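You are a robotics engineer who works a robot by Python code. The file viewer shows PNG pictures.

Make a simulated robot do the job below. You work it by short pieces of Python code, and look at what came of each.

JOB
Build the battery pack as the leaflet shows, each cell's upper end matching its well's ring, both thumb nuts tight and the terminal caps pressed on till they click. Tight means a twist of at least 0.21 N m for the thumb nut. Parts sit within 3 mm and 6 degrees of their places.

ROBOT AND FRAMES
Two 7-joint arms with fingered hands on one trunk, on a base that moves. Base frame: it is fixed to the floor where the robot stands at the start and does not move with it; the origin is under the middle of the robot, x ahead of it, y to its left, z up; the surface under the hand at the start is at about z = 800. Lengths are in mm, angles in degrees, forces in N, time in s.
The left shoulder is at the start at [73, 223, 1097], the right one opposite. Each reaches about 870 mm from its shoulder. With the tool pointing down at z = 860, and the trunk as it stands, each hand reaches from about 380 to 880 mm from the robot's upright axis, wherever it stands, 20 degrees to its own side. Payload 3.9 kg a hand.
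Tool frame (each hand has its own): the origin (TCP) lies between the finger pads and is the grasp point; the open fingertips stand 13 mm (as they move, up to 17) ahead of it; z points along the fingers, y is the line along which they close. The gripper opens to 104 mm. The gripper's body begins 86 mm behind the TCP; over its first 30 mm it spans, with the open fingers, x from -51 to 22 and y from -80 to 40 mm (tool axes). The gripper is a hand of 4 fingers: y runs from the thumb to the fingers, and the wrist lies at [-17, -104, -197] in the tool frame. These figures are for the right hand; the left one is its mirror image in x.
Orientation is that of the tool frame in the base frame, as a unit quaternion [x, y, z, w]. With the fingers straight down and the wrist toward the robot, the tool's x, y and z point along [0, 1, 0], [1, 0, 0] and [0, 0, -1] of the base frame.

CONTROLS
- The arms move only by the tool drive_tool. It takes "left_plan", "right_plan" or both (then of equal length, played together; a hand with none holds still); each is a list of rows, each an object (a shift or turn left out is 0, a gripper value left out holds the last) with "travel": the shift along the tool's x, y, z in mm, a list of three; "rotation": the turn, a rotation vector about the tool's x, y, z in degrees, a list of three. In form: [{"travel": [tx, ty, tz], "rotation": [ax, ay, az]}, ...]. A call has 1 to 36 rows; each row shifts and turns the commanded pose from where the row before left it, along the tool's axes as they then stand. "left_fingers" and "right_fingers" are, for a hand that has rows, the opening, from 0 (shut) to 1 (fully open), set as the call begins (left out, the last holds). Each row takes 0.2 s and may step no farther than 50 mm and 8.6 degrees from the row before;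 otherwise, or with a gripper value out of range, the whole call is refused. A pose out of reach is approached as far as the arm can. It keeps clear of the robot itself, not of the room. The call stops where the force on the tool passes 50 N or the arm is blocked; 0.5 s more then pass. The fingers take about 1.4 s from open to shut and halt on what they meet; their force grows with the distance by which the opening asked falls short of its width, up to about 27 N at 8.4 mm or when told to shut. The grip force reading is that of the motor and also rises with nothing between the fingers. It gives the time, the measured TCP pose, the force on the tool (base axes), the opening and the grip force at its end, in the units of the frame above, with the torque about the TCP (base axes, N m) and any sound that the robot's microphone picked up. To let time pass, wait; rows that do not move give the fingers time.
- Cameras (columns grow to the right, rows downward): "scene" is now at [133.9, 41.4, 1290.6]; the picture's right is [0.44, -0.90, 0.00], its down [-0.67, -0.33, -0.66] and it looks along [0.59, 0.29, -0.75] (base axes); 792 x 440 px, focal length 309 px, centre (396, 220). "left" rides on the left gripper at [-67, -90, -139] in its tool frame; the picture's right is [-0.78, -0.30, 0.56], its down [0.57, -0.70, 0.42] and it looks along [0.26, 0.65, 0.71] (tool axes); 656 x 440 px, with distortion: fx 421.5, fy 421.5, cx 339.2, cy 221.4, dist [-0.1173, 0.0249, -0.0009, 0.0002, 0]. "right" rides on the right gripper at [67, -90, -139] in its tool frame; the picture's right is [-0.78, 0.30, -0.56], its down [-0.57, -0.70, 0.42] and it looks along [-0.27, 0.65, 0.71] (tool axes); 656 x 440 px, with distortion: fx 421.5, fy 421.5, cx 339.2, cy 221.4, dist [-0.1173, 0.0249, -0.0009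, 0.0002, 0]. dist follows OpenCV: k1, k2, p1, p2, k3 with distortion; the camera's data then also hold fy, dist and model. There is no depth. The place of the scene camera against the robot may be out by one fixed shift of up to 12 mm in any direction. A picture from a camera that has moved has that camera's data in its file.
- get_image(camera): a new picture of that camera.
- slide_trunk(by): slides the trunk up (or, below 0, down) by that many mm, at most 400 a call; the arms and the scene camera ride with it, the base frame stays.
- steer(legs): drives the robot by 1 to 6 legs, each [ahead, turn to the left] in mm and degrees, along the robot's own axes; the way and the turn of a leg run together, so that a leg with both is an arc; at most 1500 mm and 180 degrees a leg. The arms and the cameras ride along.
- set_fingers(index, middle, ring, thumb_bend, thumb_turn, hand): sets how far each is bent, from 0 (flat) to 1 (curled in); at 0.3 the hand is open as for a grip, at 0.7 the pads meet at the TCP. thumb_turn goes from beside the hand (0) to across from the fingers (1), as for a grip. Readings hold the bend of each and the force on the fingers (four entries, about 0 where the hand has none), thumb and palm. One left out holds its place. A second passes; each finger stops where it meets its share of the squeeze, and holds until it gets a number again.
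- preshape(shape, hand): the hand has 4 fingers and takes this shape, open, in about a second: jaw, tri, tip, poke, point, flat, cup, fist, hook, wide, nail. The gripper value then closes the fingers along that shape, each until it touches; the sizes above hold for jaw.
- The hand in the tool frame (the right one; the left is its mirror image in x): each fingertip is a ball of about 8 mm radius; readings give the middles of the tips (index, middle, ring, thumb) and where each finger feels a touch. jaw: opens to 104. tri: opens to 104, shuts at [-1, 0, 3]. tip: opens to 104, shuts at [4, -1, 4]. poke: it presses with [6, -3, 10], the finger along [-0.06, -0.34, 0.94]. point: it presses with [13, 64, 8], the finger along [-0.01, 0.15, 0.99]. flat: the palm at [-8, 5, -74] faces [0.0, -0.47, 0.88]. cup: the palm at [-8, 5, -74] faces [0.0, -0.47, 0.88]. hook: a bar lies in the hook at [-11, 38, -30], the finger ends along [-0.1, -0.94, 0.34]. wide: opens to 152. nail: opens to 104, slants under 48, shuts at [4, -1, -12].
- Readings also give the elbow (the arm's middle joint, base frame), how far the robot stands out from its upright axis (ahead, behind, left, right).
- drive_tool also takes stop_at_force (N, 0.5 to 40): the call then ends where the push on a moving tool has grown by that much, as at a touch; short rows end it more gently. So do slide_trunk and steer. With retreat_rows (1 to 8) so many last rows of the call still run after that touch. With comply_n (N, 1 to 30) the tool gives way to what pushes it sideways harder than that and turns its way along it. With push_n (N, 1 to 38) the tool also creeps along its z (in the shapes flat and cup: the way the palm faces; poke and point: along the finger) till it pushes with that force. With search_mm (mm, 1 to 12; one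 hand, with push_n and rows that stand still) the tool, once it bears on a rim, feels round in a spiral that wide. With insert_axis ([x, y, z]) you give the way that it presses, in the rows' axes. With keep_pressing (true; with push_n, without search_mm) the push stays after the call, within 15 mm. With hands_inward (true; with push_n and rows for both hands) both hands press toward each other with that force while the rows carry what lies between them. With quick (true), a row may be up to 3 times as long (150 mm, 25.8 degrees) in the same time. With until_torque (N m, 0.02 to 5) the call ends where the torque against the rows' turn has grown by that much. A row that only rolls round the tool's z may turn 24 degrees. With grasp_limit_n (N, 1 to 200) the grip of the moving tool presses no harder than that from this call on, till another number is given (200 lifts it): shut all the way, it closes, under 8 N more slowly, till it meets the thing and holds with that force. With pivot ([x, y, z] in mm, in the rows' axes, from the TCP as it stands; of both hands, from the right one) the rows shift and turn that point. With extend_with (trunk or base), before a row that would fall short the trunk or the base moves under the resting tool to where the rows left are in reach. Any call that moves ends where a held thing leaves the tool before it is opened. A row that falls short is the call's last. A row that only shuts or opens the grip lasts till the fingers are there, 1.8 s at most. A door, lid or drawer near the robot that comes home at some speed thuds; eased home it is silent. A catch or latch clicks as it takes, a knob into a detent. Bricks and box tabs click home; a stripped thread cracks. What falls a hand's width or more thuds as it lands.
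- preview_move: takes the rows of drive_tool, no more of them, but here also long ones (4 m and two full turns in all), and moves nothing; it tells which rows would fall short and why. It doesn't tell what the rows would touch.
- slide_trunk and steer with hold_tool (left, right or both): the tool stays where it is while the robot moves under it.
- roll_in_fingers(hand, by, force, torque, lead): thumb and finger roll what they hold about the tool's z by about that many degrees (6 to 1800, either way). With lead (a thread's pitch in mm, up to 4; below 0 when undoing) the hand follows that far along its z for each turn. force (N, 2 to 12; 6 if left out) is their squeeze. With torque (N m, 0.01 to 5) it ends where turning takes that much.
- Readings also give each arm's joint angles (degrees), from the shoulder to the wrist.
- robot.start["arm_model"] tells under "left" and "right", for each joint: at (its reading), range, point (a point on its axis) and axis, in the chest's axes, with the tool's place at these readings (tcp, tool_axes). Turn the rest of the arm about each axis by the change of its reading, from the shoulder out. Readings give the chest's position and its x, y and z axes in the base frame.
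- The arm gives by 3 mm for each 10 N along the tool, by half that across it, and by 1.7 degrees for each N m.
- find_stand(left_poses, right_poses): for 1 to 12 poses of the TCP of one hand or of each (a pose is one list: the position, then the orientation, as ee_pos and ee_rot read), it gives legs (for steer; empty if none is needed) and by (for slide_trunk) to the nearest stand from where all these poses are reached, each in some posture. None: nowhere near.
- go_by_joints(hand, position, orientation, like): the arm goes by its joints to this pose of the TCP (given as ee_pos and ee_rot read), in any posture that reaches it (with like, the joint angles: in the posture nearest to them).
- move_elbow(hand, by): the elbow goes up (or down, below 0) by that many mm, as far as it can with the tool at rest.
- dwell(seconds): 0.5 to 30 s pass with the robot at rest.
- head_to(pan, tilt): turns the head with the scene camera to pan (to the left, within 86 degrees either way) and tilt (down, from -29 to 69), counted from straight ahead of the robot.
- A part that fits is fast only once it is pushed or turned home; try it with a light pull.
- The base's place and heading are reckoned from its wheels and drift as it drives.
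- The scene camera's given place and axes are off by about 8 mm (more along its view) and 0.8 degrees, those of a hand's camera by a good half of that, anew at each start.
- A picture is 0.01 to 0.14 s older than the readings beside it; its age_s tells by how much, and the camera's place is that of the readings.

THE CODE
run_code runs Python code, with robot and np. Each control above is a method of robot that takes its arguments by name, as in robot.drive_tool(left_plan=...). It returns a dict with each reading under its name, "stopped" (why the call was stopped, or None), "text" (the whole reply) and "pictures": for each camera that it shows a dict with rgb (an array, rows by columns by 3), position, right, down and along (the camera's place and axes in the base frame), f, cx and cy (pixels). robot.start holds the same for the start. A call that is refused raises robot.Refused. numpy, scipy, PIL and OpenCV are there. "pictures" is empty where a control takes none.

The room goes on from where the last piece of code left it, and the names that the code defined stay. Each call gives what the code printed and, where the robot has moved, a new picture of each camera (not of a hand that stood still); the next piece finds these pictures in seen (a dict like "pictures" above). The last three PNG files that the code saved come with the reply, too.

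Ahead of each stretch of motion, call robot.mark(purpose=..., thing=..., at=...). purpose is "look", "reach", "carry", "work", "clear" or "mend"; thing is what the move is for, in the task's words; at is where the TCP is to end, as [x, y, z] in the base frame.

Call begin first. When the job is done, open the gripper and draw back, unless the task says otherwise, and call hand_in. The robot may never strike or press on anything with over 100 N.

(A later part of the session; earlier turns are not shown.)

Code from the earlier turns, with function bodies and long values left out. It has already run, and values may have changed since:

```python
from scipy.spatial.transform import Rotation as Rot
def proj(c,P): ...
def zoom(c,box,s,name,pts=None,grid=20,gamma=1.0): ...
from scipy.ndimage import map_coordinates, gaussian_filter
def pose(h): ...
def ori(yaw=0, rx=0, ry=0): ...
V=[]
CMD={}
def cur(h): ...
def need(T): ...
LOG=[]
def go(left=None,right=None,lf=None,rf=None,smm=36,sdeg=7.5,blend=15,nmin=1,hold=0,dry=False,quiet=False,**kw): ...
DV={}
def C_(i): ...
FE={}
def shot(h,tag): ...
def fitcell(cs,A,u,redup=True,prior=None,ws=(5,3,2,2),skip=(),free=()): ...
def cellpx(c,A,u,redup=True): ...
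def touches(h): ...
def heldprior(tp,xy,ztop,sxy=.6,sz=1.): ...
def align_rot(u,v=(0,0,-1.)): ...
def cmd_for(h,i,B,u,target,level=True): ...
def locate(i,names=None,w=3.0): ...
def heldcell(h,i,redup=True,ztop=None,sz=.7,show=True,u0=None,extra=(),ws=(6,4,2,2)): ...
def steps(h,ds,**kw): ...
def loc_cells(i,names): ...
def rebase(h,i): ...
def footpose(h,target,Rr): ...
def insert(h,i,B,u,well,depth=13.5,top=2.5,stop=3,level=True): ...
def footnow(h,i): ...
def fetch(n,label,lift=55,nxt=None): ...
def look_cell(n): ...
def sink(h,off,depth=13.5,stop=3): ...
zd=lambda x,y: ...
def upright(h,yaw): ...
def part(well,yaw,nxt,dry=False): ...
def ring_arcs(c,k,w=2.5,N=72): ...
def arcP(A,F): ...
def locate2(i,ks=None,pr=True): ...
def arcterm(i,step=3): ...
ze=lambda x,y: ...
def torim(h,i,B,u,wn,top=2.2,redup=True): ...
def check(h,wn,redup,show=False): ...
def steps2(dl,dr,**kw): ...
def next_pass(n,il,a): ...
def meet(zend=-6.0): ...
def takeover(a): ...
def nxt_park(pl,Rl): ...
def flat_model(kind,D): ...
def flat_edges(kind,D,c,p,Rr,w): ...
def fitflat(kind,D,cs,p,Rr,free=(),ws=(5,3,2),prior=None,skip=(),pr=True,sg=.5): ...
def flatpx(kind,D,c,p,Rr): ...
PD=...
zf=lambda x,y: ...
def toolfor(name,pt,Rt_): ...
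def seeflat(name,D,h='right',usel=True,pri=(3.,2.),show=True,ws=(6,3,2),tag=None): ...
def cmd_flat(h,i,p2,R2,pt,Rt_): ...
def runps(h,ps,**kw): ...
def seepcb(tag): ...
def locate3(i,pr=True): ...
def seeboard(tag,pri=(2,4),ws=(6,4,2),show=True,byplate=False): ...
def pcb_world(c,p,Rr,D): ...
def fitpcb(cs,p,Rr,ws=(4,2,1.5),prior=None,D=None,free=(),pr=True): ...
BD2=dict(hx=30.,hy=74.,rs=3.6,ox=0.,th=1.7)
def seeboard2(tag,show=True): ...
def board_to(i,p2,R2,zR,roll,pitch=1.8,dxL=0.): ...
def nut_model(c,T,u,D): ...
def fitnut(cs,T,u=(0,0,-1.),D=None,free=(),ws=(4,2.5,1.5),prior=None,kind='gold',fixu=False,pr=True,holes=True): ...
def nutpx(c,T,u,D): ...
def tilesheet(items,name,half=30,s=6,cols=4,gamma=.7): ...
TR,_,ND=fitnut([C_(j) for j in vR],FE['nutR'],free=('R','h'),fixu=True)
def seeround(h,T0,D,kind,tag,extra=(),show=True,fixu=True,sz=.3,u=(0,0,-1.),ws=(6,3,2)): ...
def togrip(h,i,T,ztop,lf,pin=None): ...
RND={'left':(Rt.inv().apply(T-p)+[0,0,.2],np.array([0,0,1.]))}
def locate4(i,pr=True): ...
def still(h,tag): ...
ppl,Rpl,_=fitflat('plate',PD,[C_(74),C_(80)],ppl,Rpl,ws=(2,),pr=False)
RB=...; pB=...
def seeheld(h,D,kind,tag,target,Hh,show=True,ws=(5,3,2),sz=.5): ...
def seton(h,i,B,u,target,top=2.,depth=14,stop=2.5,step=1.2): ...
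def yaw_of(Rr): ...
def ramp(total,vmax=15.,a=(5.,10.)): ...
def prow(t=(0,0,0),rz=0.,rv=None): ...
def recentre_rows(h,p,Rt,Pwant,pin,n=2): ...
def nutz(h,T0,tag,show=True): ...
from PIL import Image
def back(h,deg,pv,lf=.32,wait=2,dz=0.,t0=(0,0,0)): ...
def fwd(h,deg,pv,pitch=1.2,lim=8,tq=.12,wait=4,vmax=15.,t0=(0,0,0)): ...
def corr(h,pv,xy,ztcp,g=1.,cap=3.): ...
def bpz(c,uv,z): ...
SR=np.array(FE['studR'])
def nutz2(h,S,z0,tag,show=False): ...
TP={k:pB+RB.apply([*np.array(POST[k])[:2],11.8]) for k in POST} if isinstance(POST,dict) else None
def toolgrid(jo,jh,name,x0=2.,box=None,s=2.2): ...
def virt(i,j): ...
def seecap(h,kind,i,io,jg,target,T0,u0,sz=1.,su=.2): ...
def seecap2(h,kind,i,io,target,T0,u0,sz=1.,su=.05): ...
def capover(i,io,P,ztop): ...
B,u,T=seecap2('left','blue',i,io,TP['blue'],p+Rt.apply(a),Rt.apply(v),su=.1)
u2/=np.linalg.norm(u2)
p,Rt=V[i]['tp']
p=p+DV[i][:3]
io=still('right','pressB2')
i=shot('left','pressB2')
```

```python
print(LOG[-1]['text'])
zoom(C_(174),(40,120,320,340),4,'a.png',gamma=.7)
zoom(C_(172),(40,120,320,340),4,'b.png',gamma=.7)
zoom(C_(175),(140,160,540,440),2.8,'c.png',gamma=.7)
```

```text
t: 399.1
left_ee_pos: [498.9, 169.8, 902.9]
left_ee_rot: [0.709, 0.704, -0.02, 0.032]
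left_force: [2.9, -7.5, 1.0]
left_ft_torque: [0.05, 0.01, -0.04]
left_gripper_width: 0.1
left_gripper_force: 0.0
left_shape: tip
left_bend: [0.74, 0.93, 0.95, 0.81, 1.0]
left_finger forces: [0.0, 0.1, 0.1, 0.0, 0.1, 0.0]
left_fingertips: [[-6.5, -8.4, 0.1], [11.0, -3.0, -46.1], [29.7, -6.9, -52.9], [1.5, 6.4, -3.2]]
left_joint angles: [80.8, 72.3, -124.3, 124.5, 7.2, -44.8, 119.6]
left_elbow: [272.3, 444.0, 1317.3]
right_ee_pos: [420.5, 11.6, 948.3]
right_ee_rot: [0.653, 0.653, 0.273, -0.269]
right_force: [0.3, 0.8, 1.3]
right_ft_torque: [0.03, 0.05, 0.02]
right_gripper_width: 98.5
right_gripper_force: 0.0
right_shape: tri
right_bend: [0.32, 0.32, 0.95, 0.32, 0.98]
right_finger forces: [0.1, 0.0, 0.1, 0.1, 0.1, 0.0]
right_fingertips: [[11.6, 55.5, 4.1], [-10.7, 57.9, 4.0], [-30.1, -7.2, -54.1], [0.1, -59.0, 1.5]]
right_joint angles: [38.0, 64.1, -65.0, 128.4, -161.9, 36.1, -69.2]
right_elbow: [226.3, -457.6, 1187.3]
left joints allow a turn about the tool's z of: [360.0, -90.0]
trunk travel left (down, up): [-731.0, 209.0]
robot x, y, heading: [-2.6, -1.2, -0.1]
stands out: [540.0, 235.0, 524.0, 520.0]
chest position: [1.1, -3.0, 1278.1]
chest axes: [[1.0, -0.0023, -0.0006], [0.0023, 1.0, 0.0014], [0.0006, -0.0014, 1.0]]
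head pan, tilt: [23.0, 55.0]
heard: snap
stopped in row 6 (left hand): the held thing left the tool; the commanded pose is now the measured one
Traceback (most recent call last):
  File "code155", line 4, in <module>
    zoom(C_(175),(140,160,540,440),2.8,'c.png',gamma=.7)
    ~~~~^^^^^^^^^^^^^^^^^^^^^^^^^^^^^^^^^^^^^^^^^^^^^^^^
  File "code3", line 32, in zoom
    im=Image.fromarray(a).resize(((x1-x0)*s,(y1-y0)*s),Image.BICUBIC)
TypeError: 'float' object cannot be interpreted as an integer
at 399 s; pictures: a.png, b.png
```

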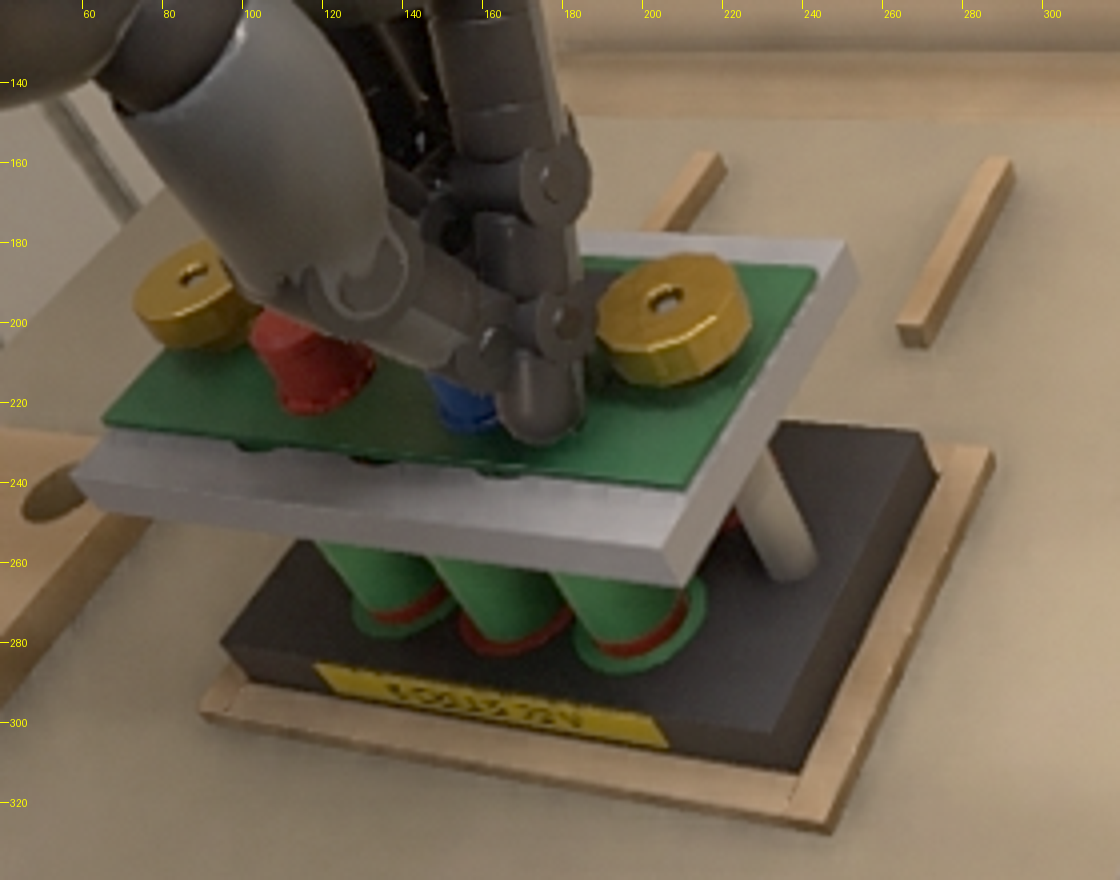

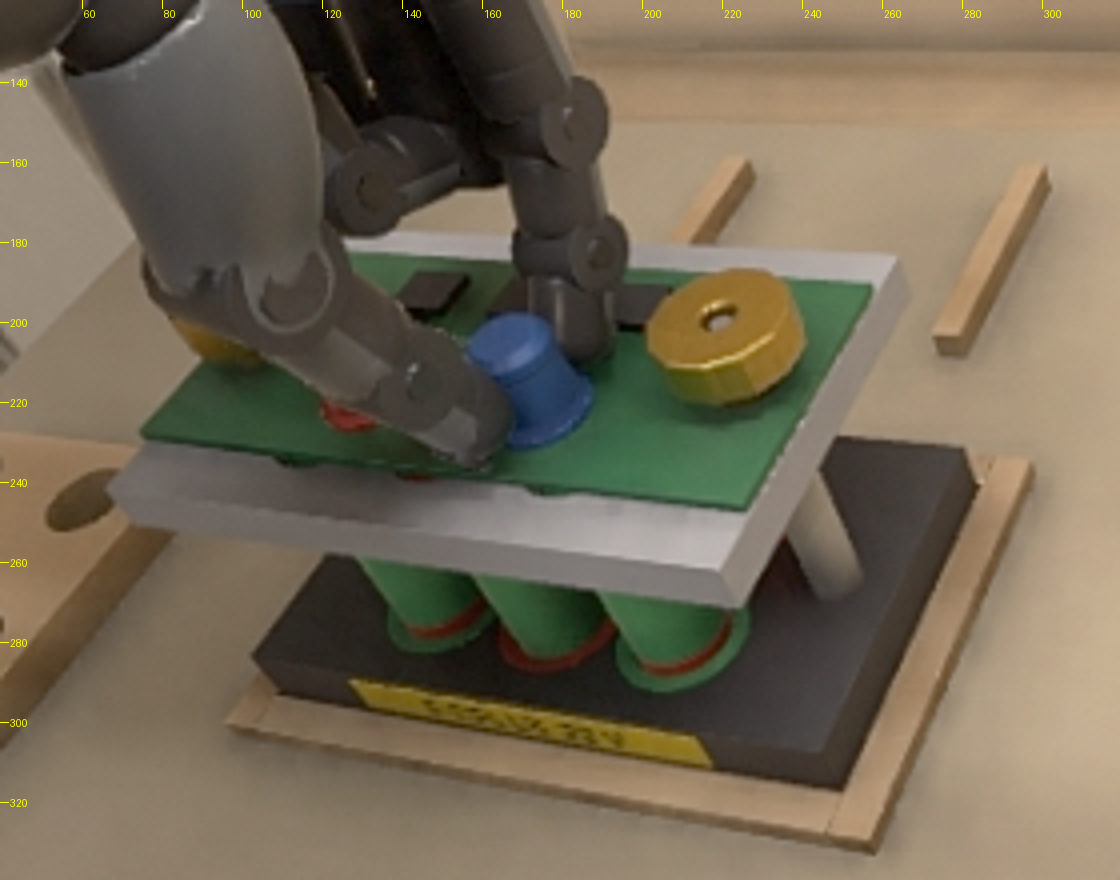

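```python
robot.mark(purpose='mend',thing='blue terminal cap',at=[498,167,935])
CMD['left']=None
r=steps('left',[(-.2,-1.4,.4),(-.3,-1.4,.8),(0,0,0),(0,0,0)])
print(r.get('left_mean force'))
io=still('right','relief'); zoom(C_(io),(40,120,320,340),4,'a.png',gamma=.7)
```

```text
off target [-2.2  1.6 -1.7]
t 400.5 stopped: None
  left [496.2, 168.6, 902.4] rot [-4.05 -0.67 -0.54] F [0.7, -4.8, 0.8] T [0.0, 0.01, -0.01] w 0.1 gf 22.3
    tips [[-6.0, -11.0, -2.1], [10.5, -2.2, -52.7], [29.5, -6.5, -61.7], [1.8, 5.3, -1.9]] ff [0.0, 0.0, 0.1, 0.0, 0.0, 0.0] q [81.0, 72.2, -124.4, 124.9, 7.8, -45.1, 119.1] elbow [275.0, 445.4, 1317.6]
  | left joints allow a turn about the tool's z of: [360.0, -90.0]
  chest [0.3, -1.0, 1277.7]
[-0.09, -4.98, 0.06]
view 176 right relief
at 400 s; pictures: scene, a.png
```

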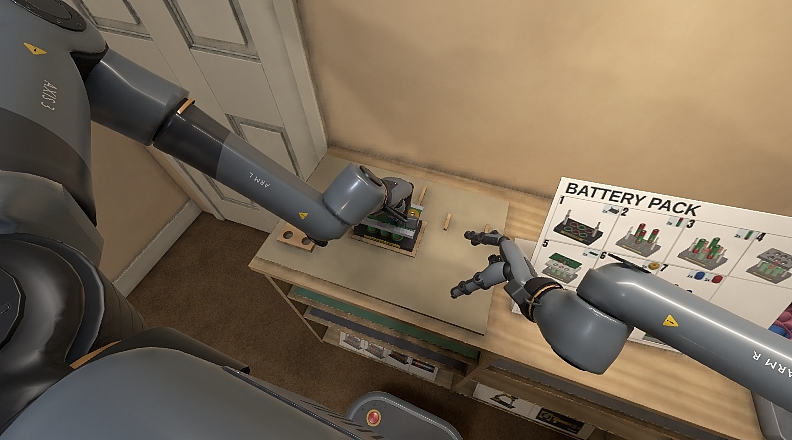

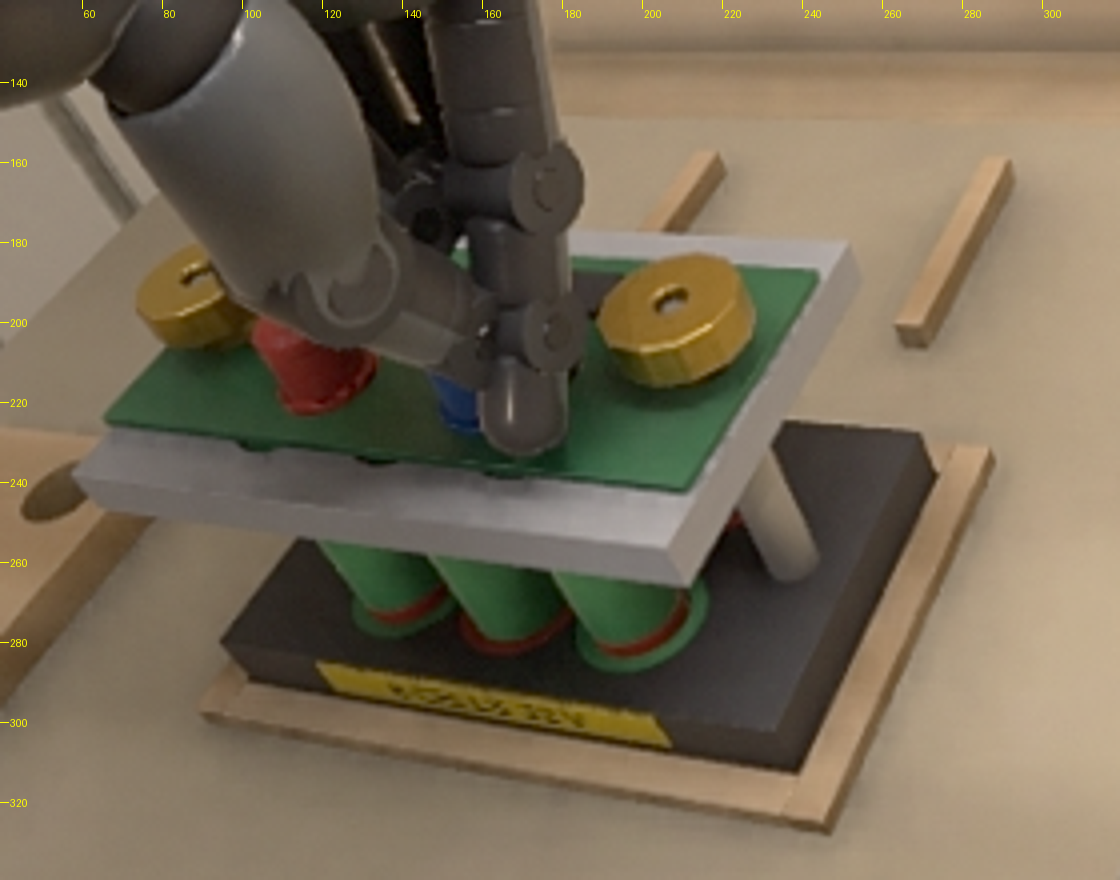

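```python
r=steps('left',[(0,-1.6,.7),(0,-1.5,1.0),(0,0,0),(0,0,0)])
print(r.get('left_mean force'))
io=still('right','relief2'); zoom(C_(io),(40,120,320,340),4,'a.png',gamma=.7)
i=shot('left','relief2'); zoom(C_(i),(200,180,450,400),4,'b.png',gamma=.7)
```

```text
off target [-1.9  4.4 -2.2]
t 401.4 stopped: None
  left [496.5, 168.3, 903.6] rot [-3.89 -0.66 -0.38] F [-0.4, -0.1, 0.7] T [-0.05, 0.02, -0.02] w 0.1 gf 22.3
    tips [[-6.0, -11.0, -2.1], [10.3, -3.1, -56.0], [30.0, -3.7, -64.3], [2.2, 4.8, -2.3]] ff [0.0, 0.1, 0.0, 0.0, 0.1, 0.0] q [81.1, 71.9, -124.2, 125.0, 8.2, -45.6, 119.1] elbow [272.1, 443.5, 1315.9]
  | left joints allow a turn about the tool's z of: [360.0, -90.0]
  chest [0.4, -0.4, 1277.6]
[-0.09, -0.7, 0.01]
view 177 right relief2
view 178 left relief2
 tool [496.75 166.6  904.58] [-3.89 -0.7  -0.41]
at 401 s; pictures: scene, a.png, b.png
```

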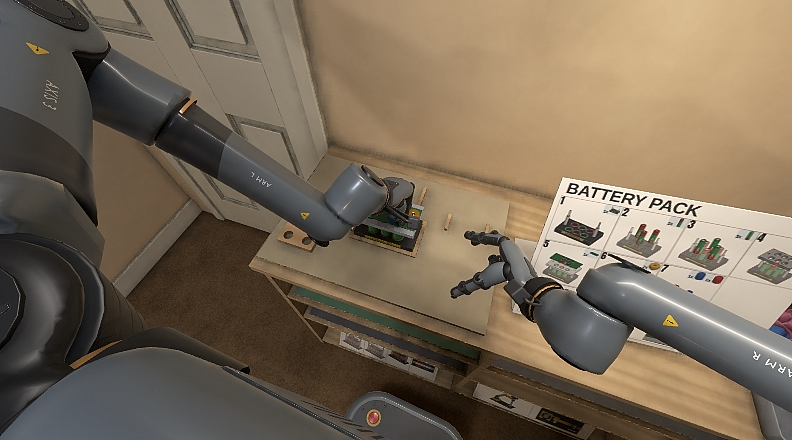

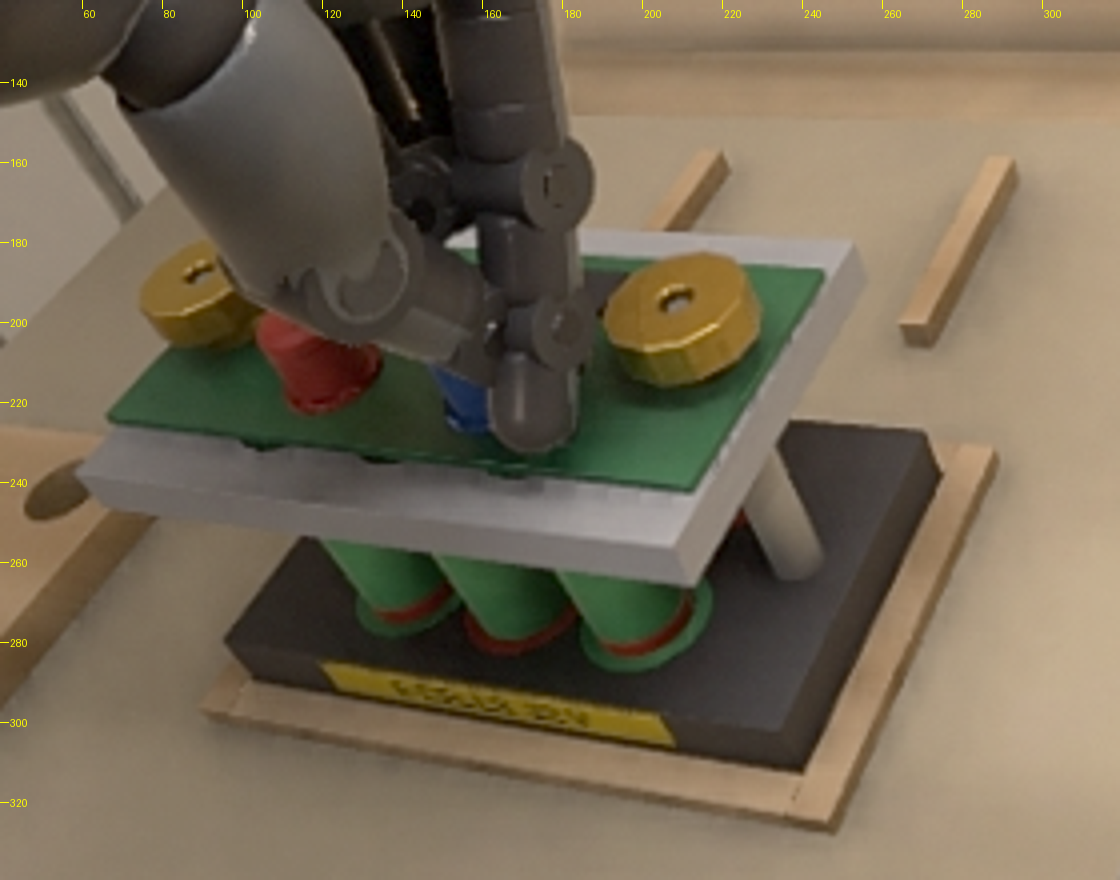

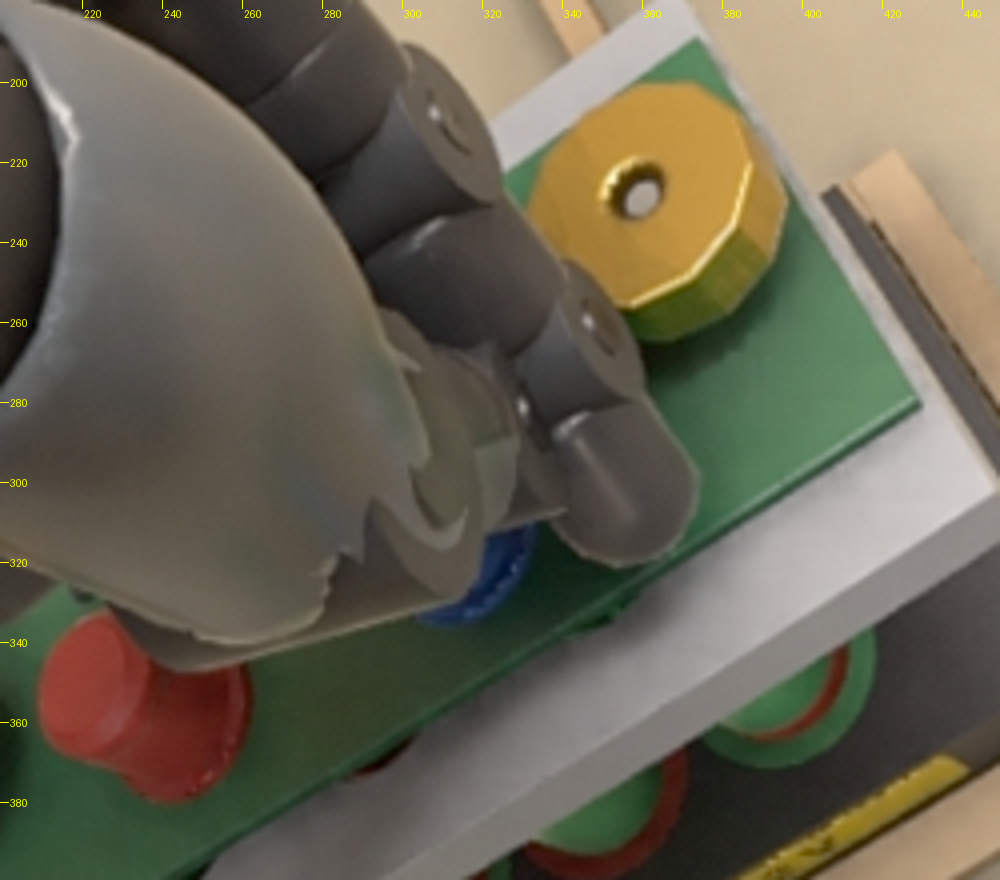

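```python
r=steps('left',[(0,-.7,2),(0,-.3,4),(0,0,6),(0,0,6),(0,0,6),(0,0,5)],stop_at_force=4)
if r['stopped'] is None:
    CMD['left']=None; p0,R0=pose('left')
    r=go(left=[(np.array([499.,190.,932.]),ori(0))],lf=.26,smm=8,sdeg=3,nmin=4,hold=2)
io=still('right','after'); zoom(C_(io),(40,120,320,340),4,'a.png',gamma=.7)
i=shot('left','after'); zoom(C_(i),(230,180,520,420),4,'b.png',gamma=.7)
```

```text
off target [-0.7  4.  -1. ]
t 403.2 stopped: None
  left [497.7, 166.9, 933.8] rot [-3.89 -0.67 -0.55] F [0.1, -1.1, -0.2] T [0.02, 0.0, -0.01] w 0.1 gf 22.4
    tips [[-6.0, -11.0, -2.1], [10.3, -3.1, -56.0], [30.0, -3.7, -64.3], [2.2, 4.8, -2.3]] ff [0.0, 0.1, 0.0, 0.0, 0.0, 0.0] q [84.9, 75.2, -123.8, 129.1, 12.9, -46.2, 115.2] elbow [262.4, 449.6, 1334.2]
  | left joints allow a turn about the tool's z of: [360.0, -90.0]
  chest [0.4, -0.4, 1277.6]
left 5 rows; off target [-1.7  0.3  0.2] [-0.16  0.16  0.  ]
t 404.7 stopped: None
  left [497.3, 190.3, 932.2] rot [-0.16  0.16 -0.  ] F [-0.6, -0.3, -0.5] T [-0.02, 0.05, -0.03] w 28.6 gf 0.0
    tips [[-9.2, 21.0, 4.0], [10.4, -2.5, -45.9], [29.9, -7.1, -53.5], [0.0, -22.4, 2.9]] ff [0.0, 0.0, 0.0, 0.0, 0.0, 0.0] q [84.8, 76.9, -123.5, 129.3, 16.1, -48.1, 110.0] elbow [258.4, 451.0, 1336.3]
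  | left joints allow a turn about the tool's z of: [360.0, -90.0]
  chest [0.4, -0.5, 1277.2]
view 179 right after
view 180 left after
 tool [497.91 190.42 932.01] [-0.11  0.29  0.15]
at 405 s; pictures: scene, left, a.png, b.png
```

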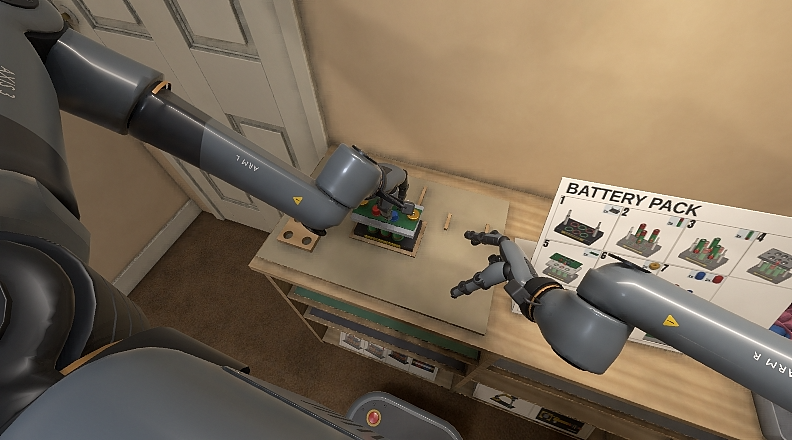

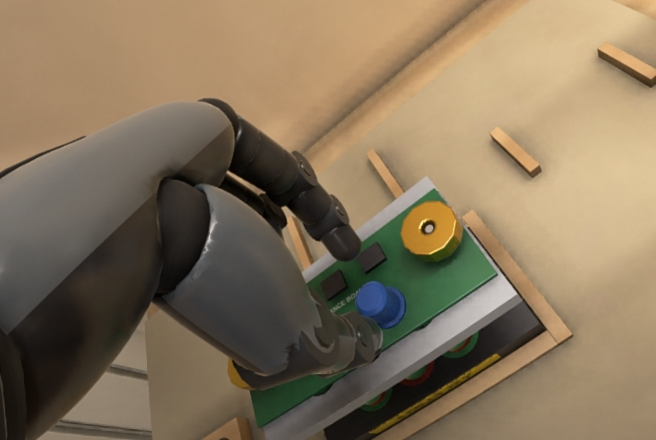

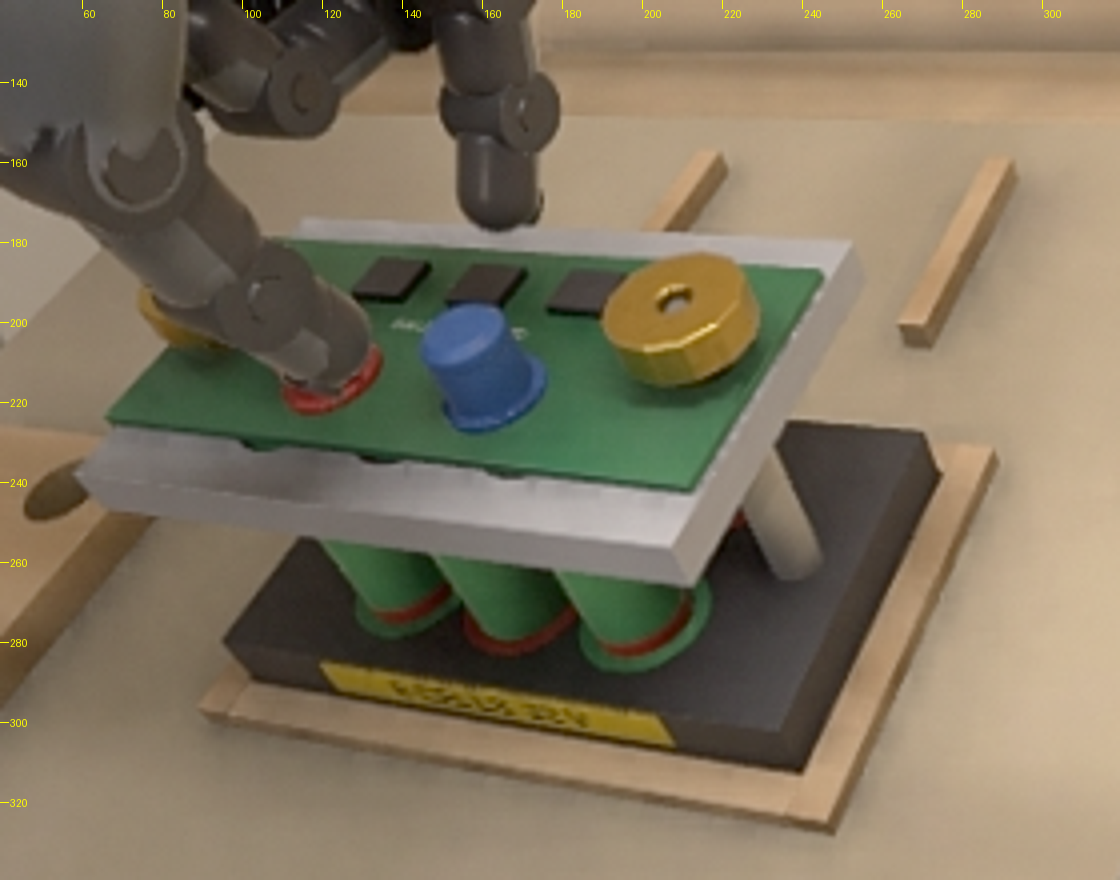

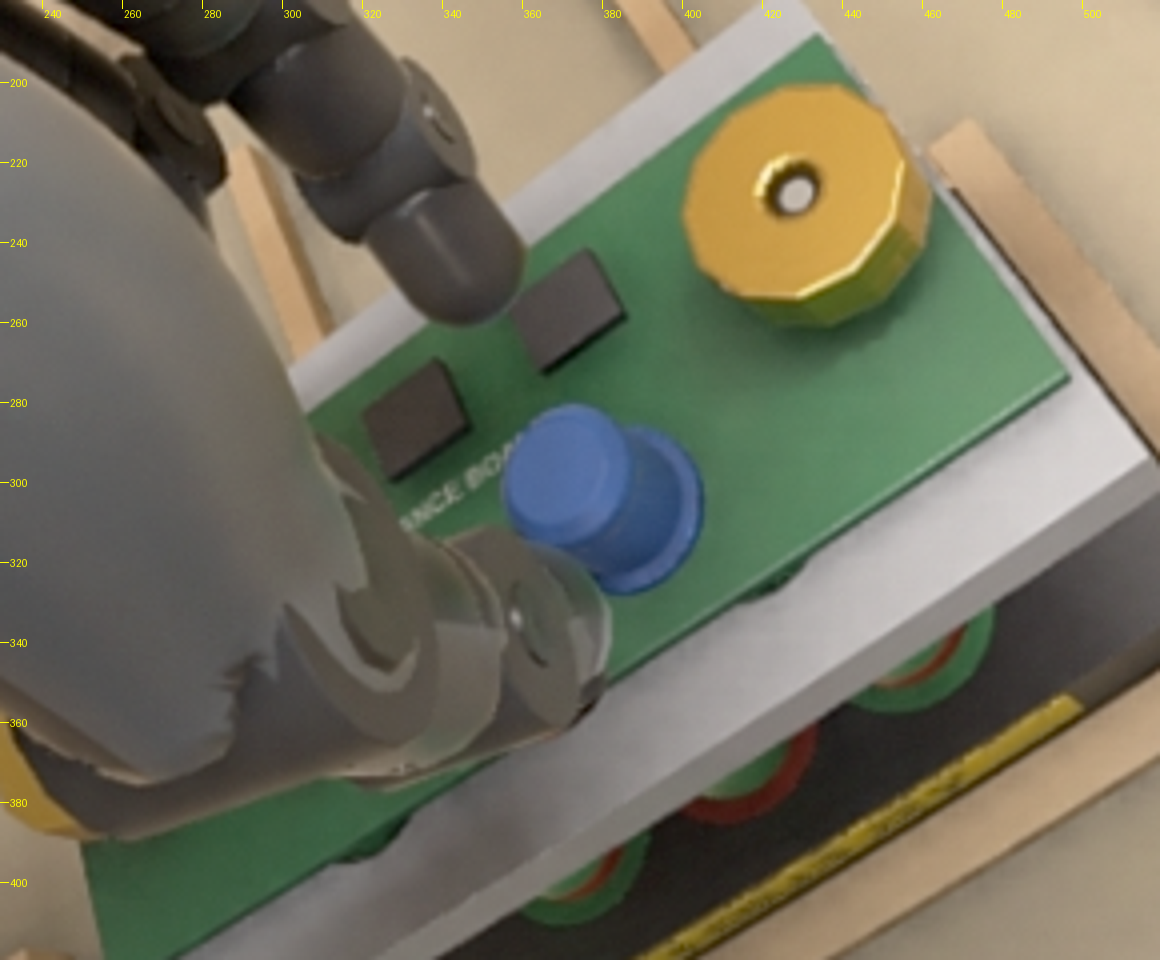

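```python
OLD=dict(ppl=ppl.copy(),Rpl=Rpl,pB=pB.copy(),RB=RB,TP={k:v.copy() for k,v in TP.items()},SR=SR.copy(),SL=np.array(FE['studL']).copy())
DV[179]=DV[172].copy(); DV[180]=np.array([.8,.3,-.3,-.04,-.01,.08])
# corner picks in the hand picture: board and plate corners
c=C_(180)
print(BD2)
for uv,z in (((433.8,187.7),891.2),((497,273.5),891.2),((516.5,293.5),888.8)): print(bpz(c,uv,z))
c=C_(169)
def setpose(dx,dy,th):
    global ppl,Rpl,pB,RB,TP,SR,SL
    R_=Rot.from_euler('z',th,degrees=True); o=OLD['pB']; f=lambda P:o+R_.apply(P-o)+[dx,dy,0]
    ppl=f(OLD['ppl']); pB=f(OLD['pB']); Rpl=R_*OLD['Rpl']; RB=R_*OLD['RB']; TP={k:f(v) for k,v in OLD['TP'].items()}; SR=f(OLD['SR']); SL=f(OLD['SL'])
hx,hy=BD2['hx'],BD2['hy']
for sx in(1,-1): print(OLD['pB']+OLD['RB'].apply([sx*hx,-hy,0]))
print(OLD['ppl']+OLD['Rpl'].apply([-PD['hx'],-PD['hy'],0]))
```

```text
{'hx': 30.15, 'hy': 74.15, 'rs': 3.6, 'ox': 0.0, 'th': 1.9}
[546.03 137.09 891.2 ]
[485.84 134.61 891.2 ]
[474.25 132.45 888.8 ]
[543.97 125.65 891.24]
[483.75 122.48 891.23]
[470.62 121.54 888.87]
at 405 s; pictures: none, as the robot has not moved
```

```python
def nutphase(i,S,z=907.):
    c=C_(i); ang=np.radians(np.arange(0,360,1.)); a=c['rgb'].astype(float); sat=(a[...,0]-a[...,2])/(a[...,0]+a[...,2]+12)
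    # top view of the nut's top plane, in board axes
    g=np.arange(-20,20.01,.1); X,Y=np.meshgrid(g,g); P=np.r_[S[:2],z]+RB.apply(np.c_[-Y.ravel(),-X.ravel(),0*X.ravel()]); uv=proj(c,P)
    im=np.stack([map_coordinates(a[...,k],uv[:,::-1].T,order=3,mode='nearest').reshape(X.shape) for k in range(3)],-1); return np.clip(im,0,255).astype(np.uint8)
setpose(0,0,0); before=[nutphase(169,SR,906.5),nutphase(171,SR,906.5),nutphase(154,SR,906.5)]
setpose(1.0,11.6,-.6)
for k in range(2):
    locate4(179); locate4(180)
after=nutphase(180,SR,906.5)
Image.fromarray(np.vstack([np.hstack(before[:2]),np.hstack([before[2],after])])).save('c.png')
capover(180,179,TP['blue'],908.3)
```

```text
by stack 46 78 [-0.7  -1.08 -0.82 -0.04  0.04 -0.01]
 by stack 32 57 [-1.35  0.2  -0.57  0.    0.06  0.01]
 by stack 46 78 [-0.7  -1.08 -0.82 -0.04  0.04 -0.01]
 by stack 33 57 [-1.18  0.21 -0.46 -0.03  0.04  0.07]
at 405 s; pictures: c.png, a.png, b.png
```

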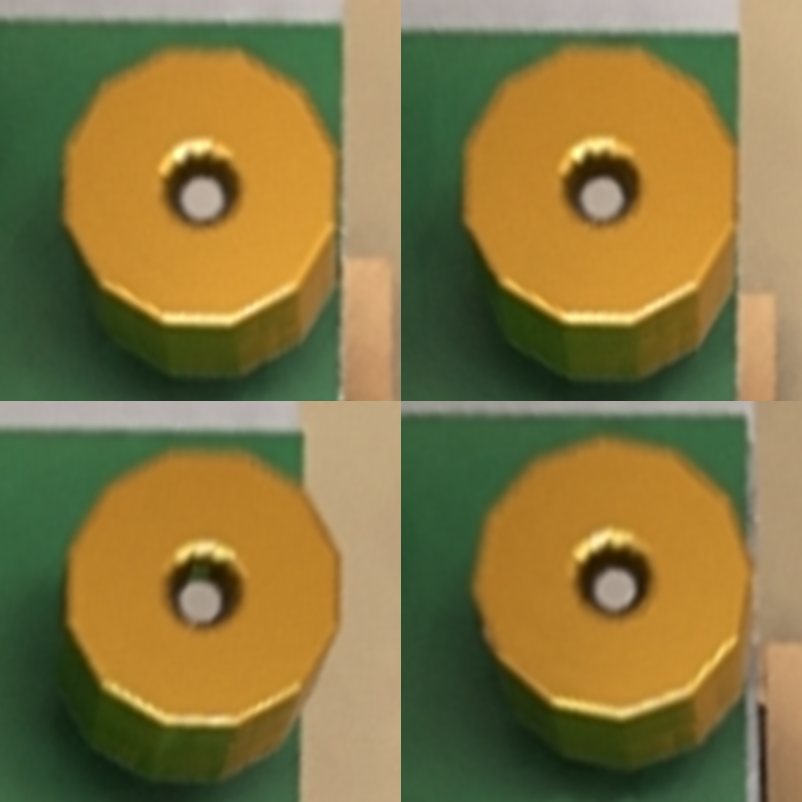

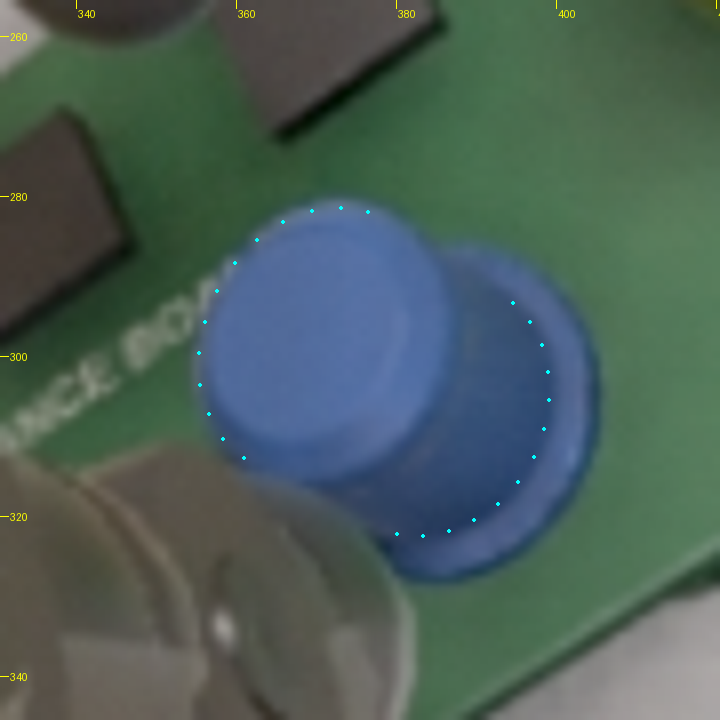

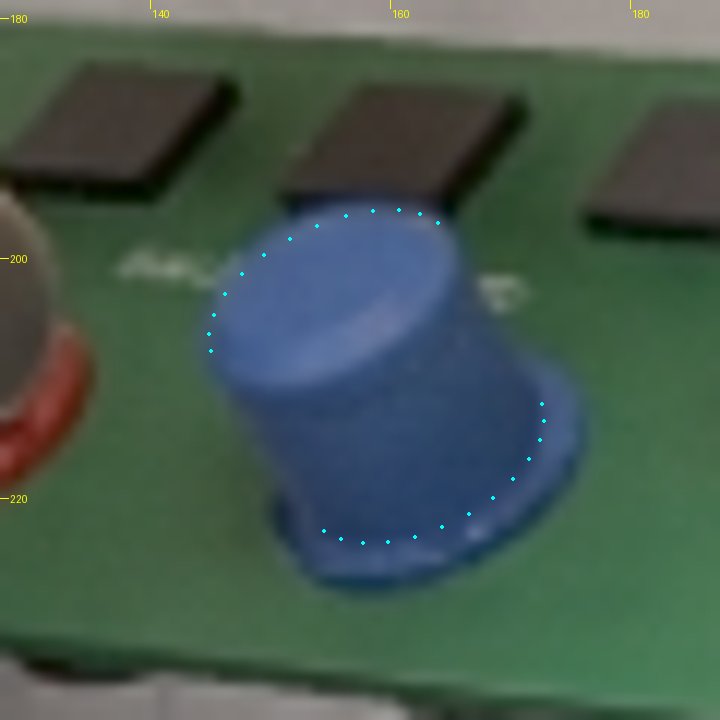

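```python
setpose(0,0,0); before=[nutphase(171,SL,906.5),nutphase(148,SL,906.5)]
setpose(1.0,11.6,-.6)
for j in (175,178):
    DV[j]=DV[180].copy(); locate4(j); locate4(j)
after=[nutphase(175,SL,906.5),nutphase(178,SL,906.5)]
Image.fromarray(np.vstack([np.hstack(before),np.hstack(after)])).save('c.png')
Tn,_,_=fitnut([C_(180),C_(179)],np.r_[SR[:2],907.],D=ND,fixu=True,ws=(6,3,2),prior=lambda T,u:np.r_[(T-np.r_[SR[:2],907.])/[3,3,.5]])
print(SR,TP)
```

```text
by stack 22 49 [-1.54  0.12 -1.01  0.    0.06  0.01]
 by stack 21 49 [-1.55  0.11 -1.01  0.    0.06  0.01]
 by stack 21 51 [-1.48  1.44 -1.45 -0.01  0.07  0.08]
 by stack 21 52 [-1.45  1.44 -1.44 -0.01  0.07  0.09]
gold [514.18 148.8  907.71] tilt [0.01 0.  ] {}
    {'low': (14, -0.31), 'top': (26, -0.84)} hole [-0.96 -0.31]
    {'low': (13, 0.22), 'top': (22, 0.23)} hole [-0.35 -0.62]
[512.53 149.79 905.49] {'red': array([497.07, 230.15, 902.99]), 'blue': array([498.85, 188.19, 903.01])}
at 405 s; pictures: c.png
```

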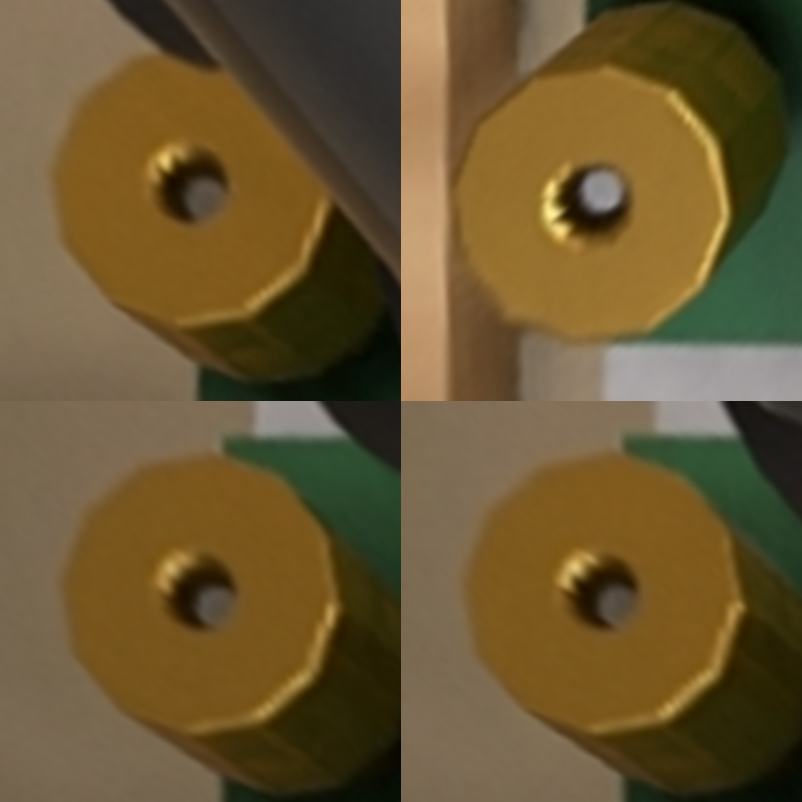

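```python
Tn0=np.array([513.9,148.9,907.1])
Tn,_,_=fitnut([C_(180)],Tn0,D=ND,fixu=True,ws=(6,3,2),prior=lambda T,u:np.r_[(T-Tn0)/[3,3,.2]])
Tk=Tn-DV[180][:3]    # in the hand's own kinematic frame
p,Rt=V[180]['tp']; pc,Rc=cur('left')
Rg=ori(45); hov=Tk+[0,0,15]-Rg.apply([-4.,0,0]); hovc=hov+(pc-p); print(Tk,hov,hovc)
robot.mark(purpose='mend',thing='right thumb nut',at=[float(v) for v in hov-[0,0,15]])
r=go(left=[(np.r_[hovc[:2]+[-2,4],932.],ori(38)),(hovc,Rg)],lf=.38,smm=14,sdeg=8,blend=8,hold=1)
i,T,u=seeround('left',Tk,ND,'gold','overR2')
```

```text
gold [515.17 148.74 907.27] tilt [0.01 0.  ] {}
    {'low': (16, -0.79), 'top': (26, -0.3)} hole [-1.37 -1.46]
[516.36 148.53 907.73] [513.53 151.36 922.73] [514.63 150.93 922.72]
left 8 rows; off target [-1.33 -0.73 -1.02] [-0.27  0.24  0.08]
t 406.7 stopped: None
  left [513.3, 150.2, 921.7] rot [-0.03  0.36 45.08] F [-0.6, -0.1, -1.0] T [-0.01, -0.03, -0.05] w 40.6 gf 0.0
    tips [[-8.6, 27.1, 4.2], [10.4, -2.5, -45.9], [29.9, -7.1, -53.5], [-0.3, -28.2, 3.0]] ff [0.0, 0.0, 0.0, 0.0, 0.1, 0.0] q [82.0, 54.4, -110.4, 121.2, 45.3, -82.9, 143.0] elbow [332.7, 374.3, 1300.0]
  | left joints allow a turn about the tool's z of: [360.0, -50.0]
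  chest [0.5, 0.6, 1280.4]
view 181 left overR2
 tool [513.51 150.49 921.81] [-0.14  0.47 45.18]
gold [515.22 148.32 908.35] tilt [0.   0.02] {}
    {'low': (17, -0.27), 'top': (26, -0.47)} hole [-1.4  -0.23]
 top in hand [-2.76 -0.22 13.46]
at 407 s; pictures: scene, left, a.png
```

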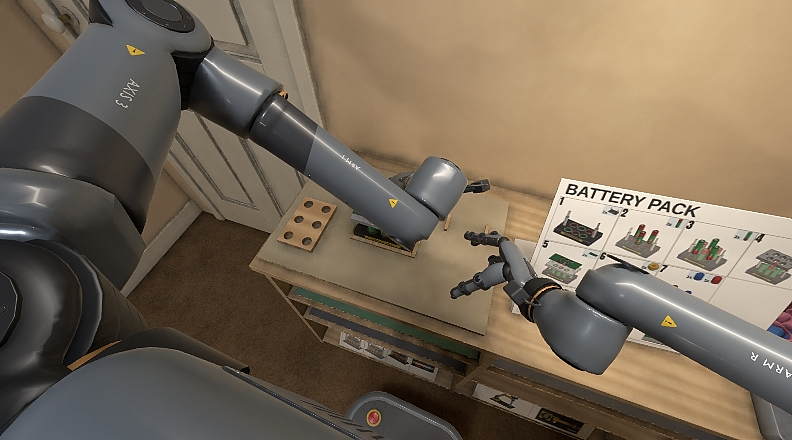

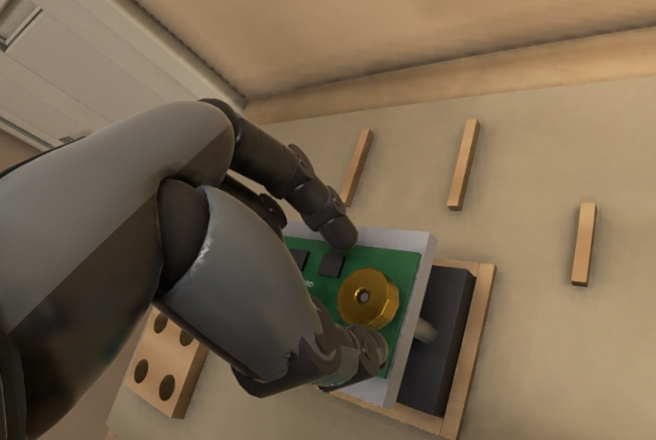

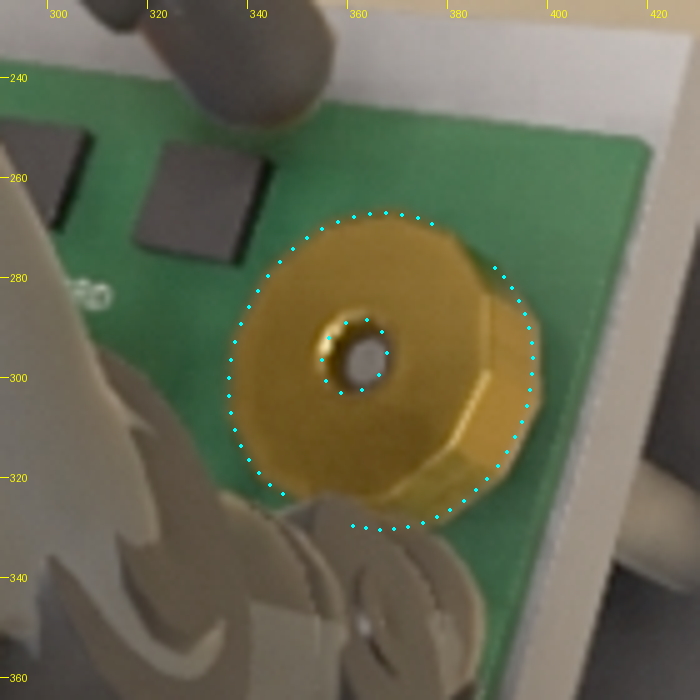

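```python
p,Rt=V[i]['tp']; a=np.array([-2.5,.2,14.2]); want=np.array([-3.9,-0.2,-0.1]); pc,Rc=cur('left'); d=Rt.apply(a-want); print(d)
r=go(left=[(pc+np.r_[d[:2],-5],Rc),(pc+d,Rc)],lf=.34,smm=6,blend=3,hold=1,stop_at_force=4)
i,T,u=seeround('left',np.array([515.4,148.6,907.3]),ND,'gold','atR2',sz=.15)
```

```text
[ -0.8    1.19 -14.3 ]
left 5 rows; off target [-1.42  0.67 -1.02] [-0.27  0.24 -0.18]
t 408.1 stopped: None
  left [512.4, 152.8, 907.4] rot [-0.03  0.36 44.82] F [0.1, -0.6, 0.7] T [0.03, 0.0, 0.01] w 36.8 gf 0.1
    tips [[-8.5, 23.9, 4.2], [10.4, -2.5, -45.9], [29.9, -7.1, -53.5], [0.5, -26.6, 3.3]] ff [0.1, 0.0, 0.0, 0.0, 0.0, 0.0] q [80.3, 53.5, -111.1, 119.7, 43.5, -82.0, 143.4] elbow [337.0, 375.2, 1289.9]
  | left joints allow a turn about the tool's z of: [360.0, -50.0]
  chest [0.4, 0.7, 1280.4]
view 182 left atR2
 tool [512.7  152.31 907.46] [-0.07  0.34 45.03]
gold [515.22 148.48 907.47] tilt [0.   0.02] {}
    {'low': (16, -0.28), 'top': (24, -0.82)} hole [-0.89 -0.07]
 top in hand [-4.48 -0.93 -0.01]
at 408 s; pictures: scene, left, a.png
```

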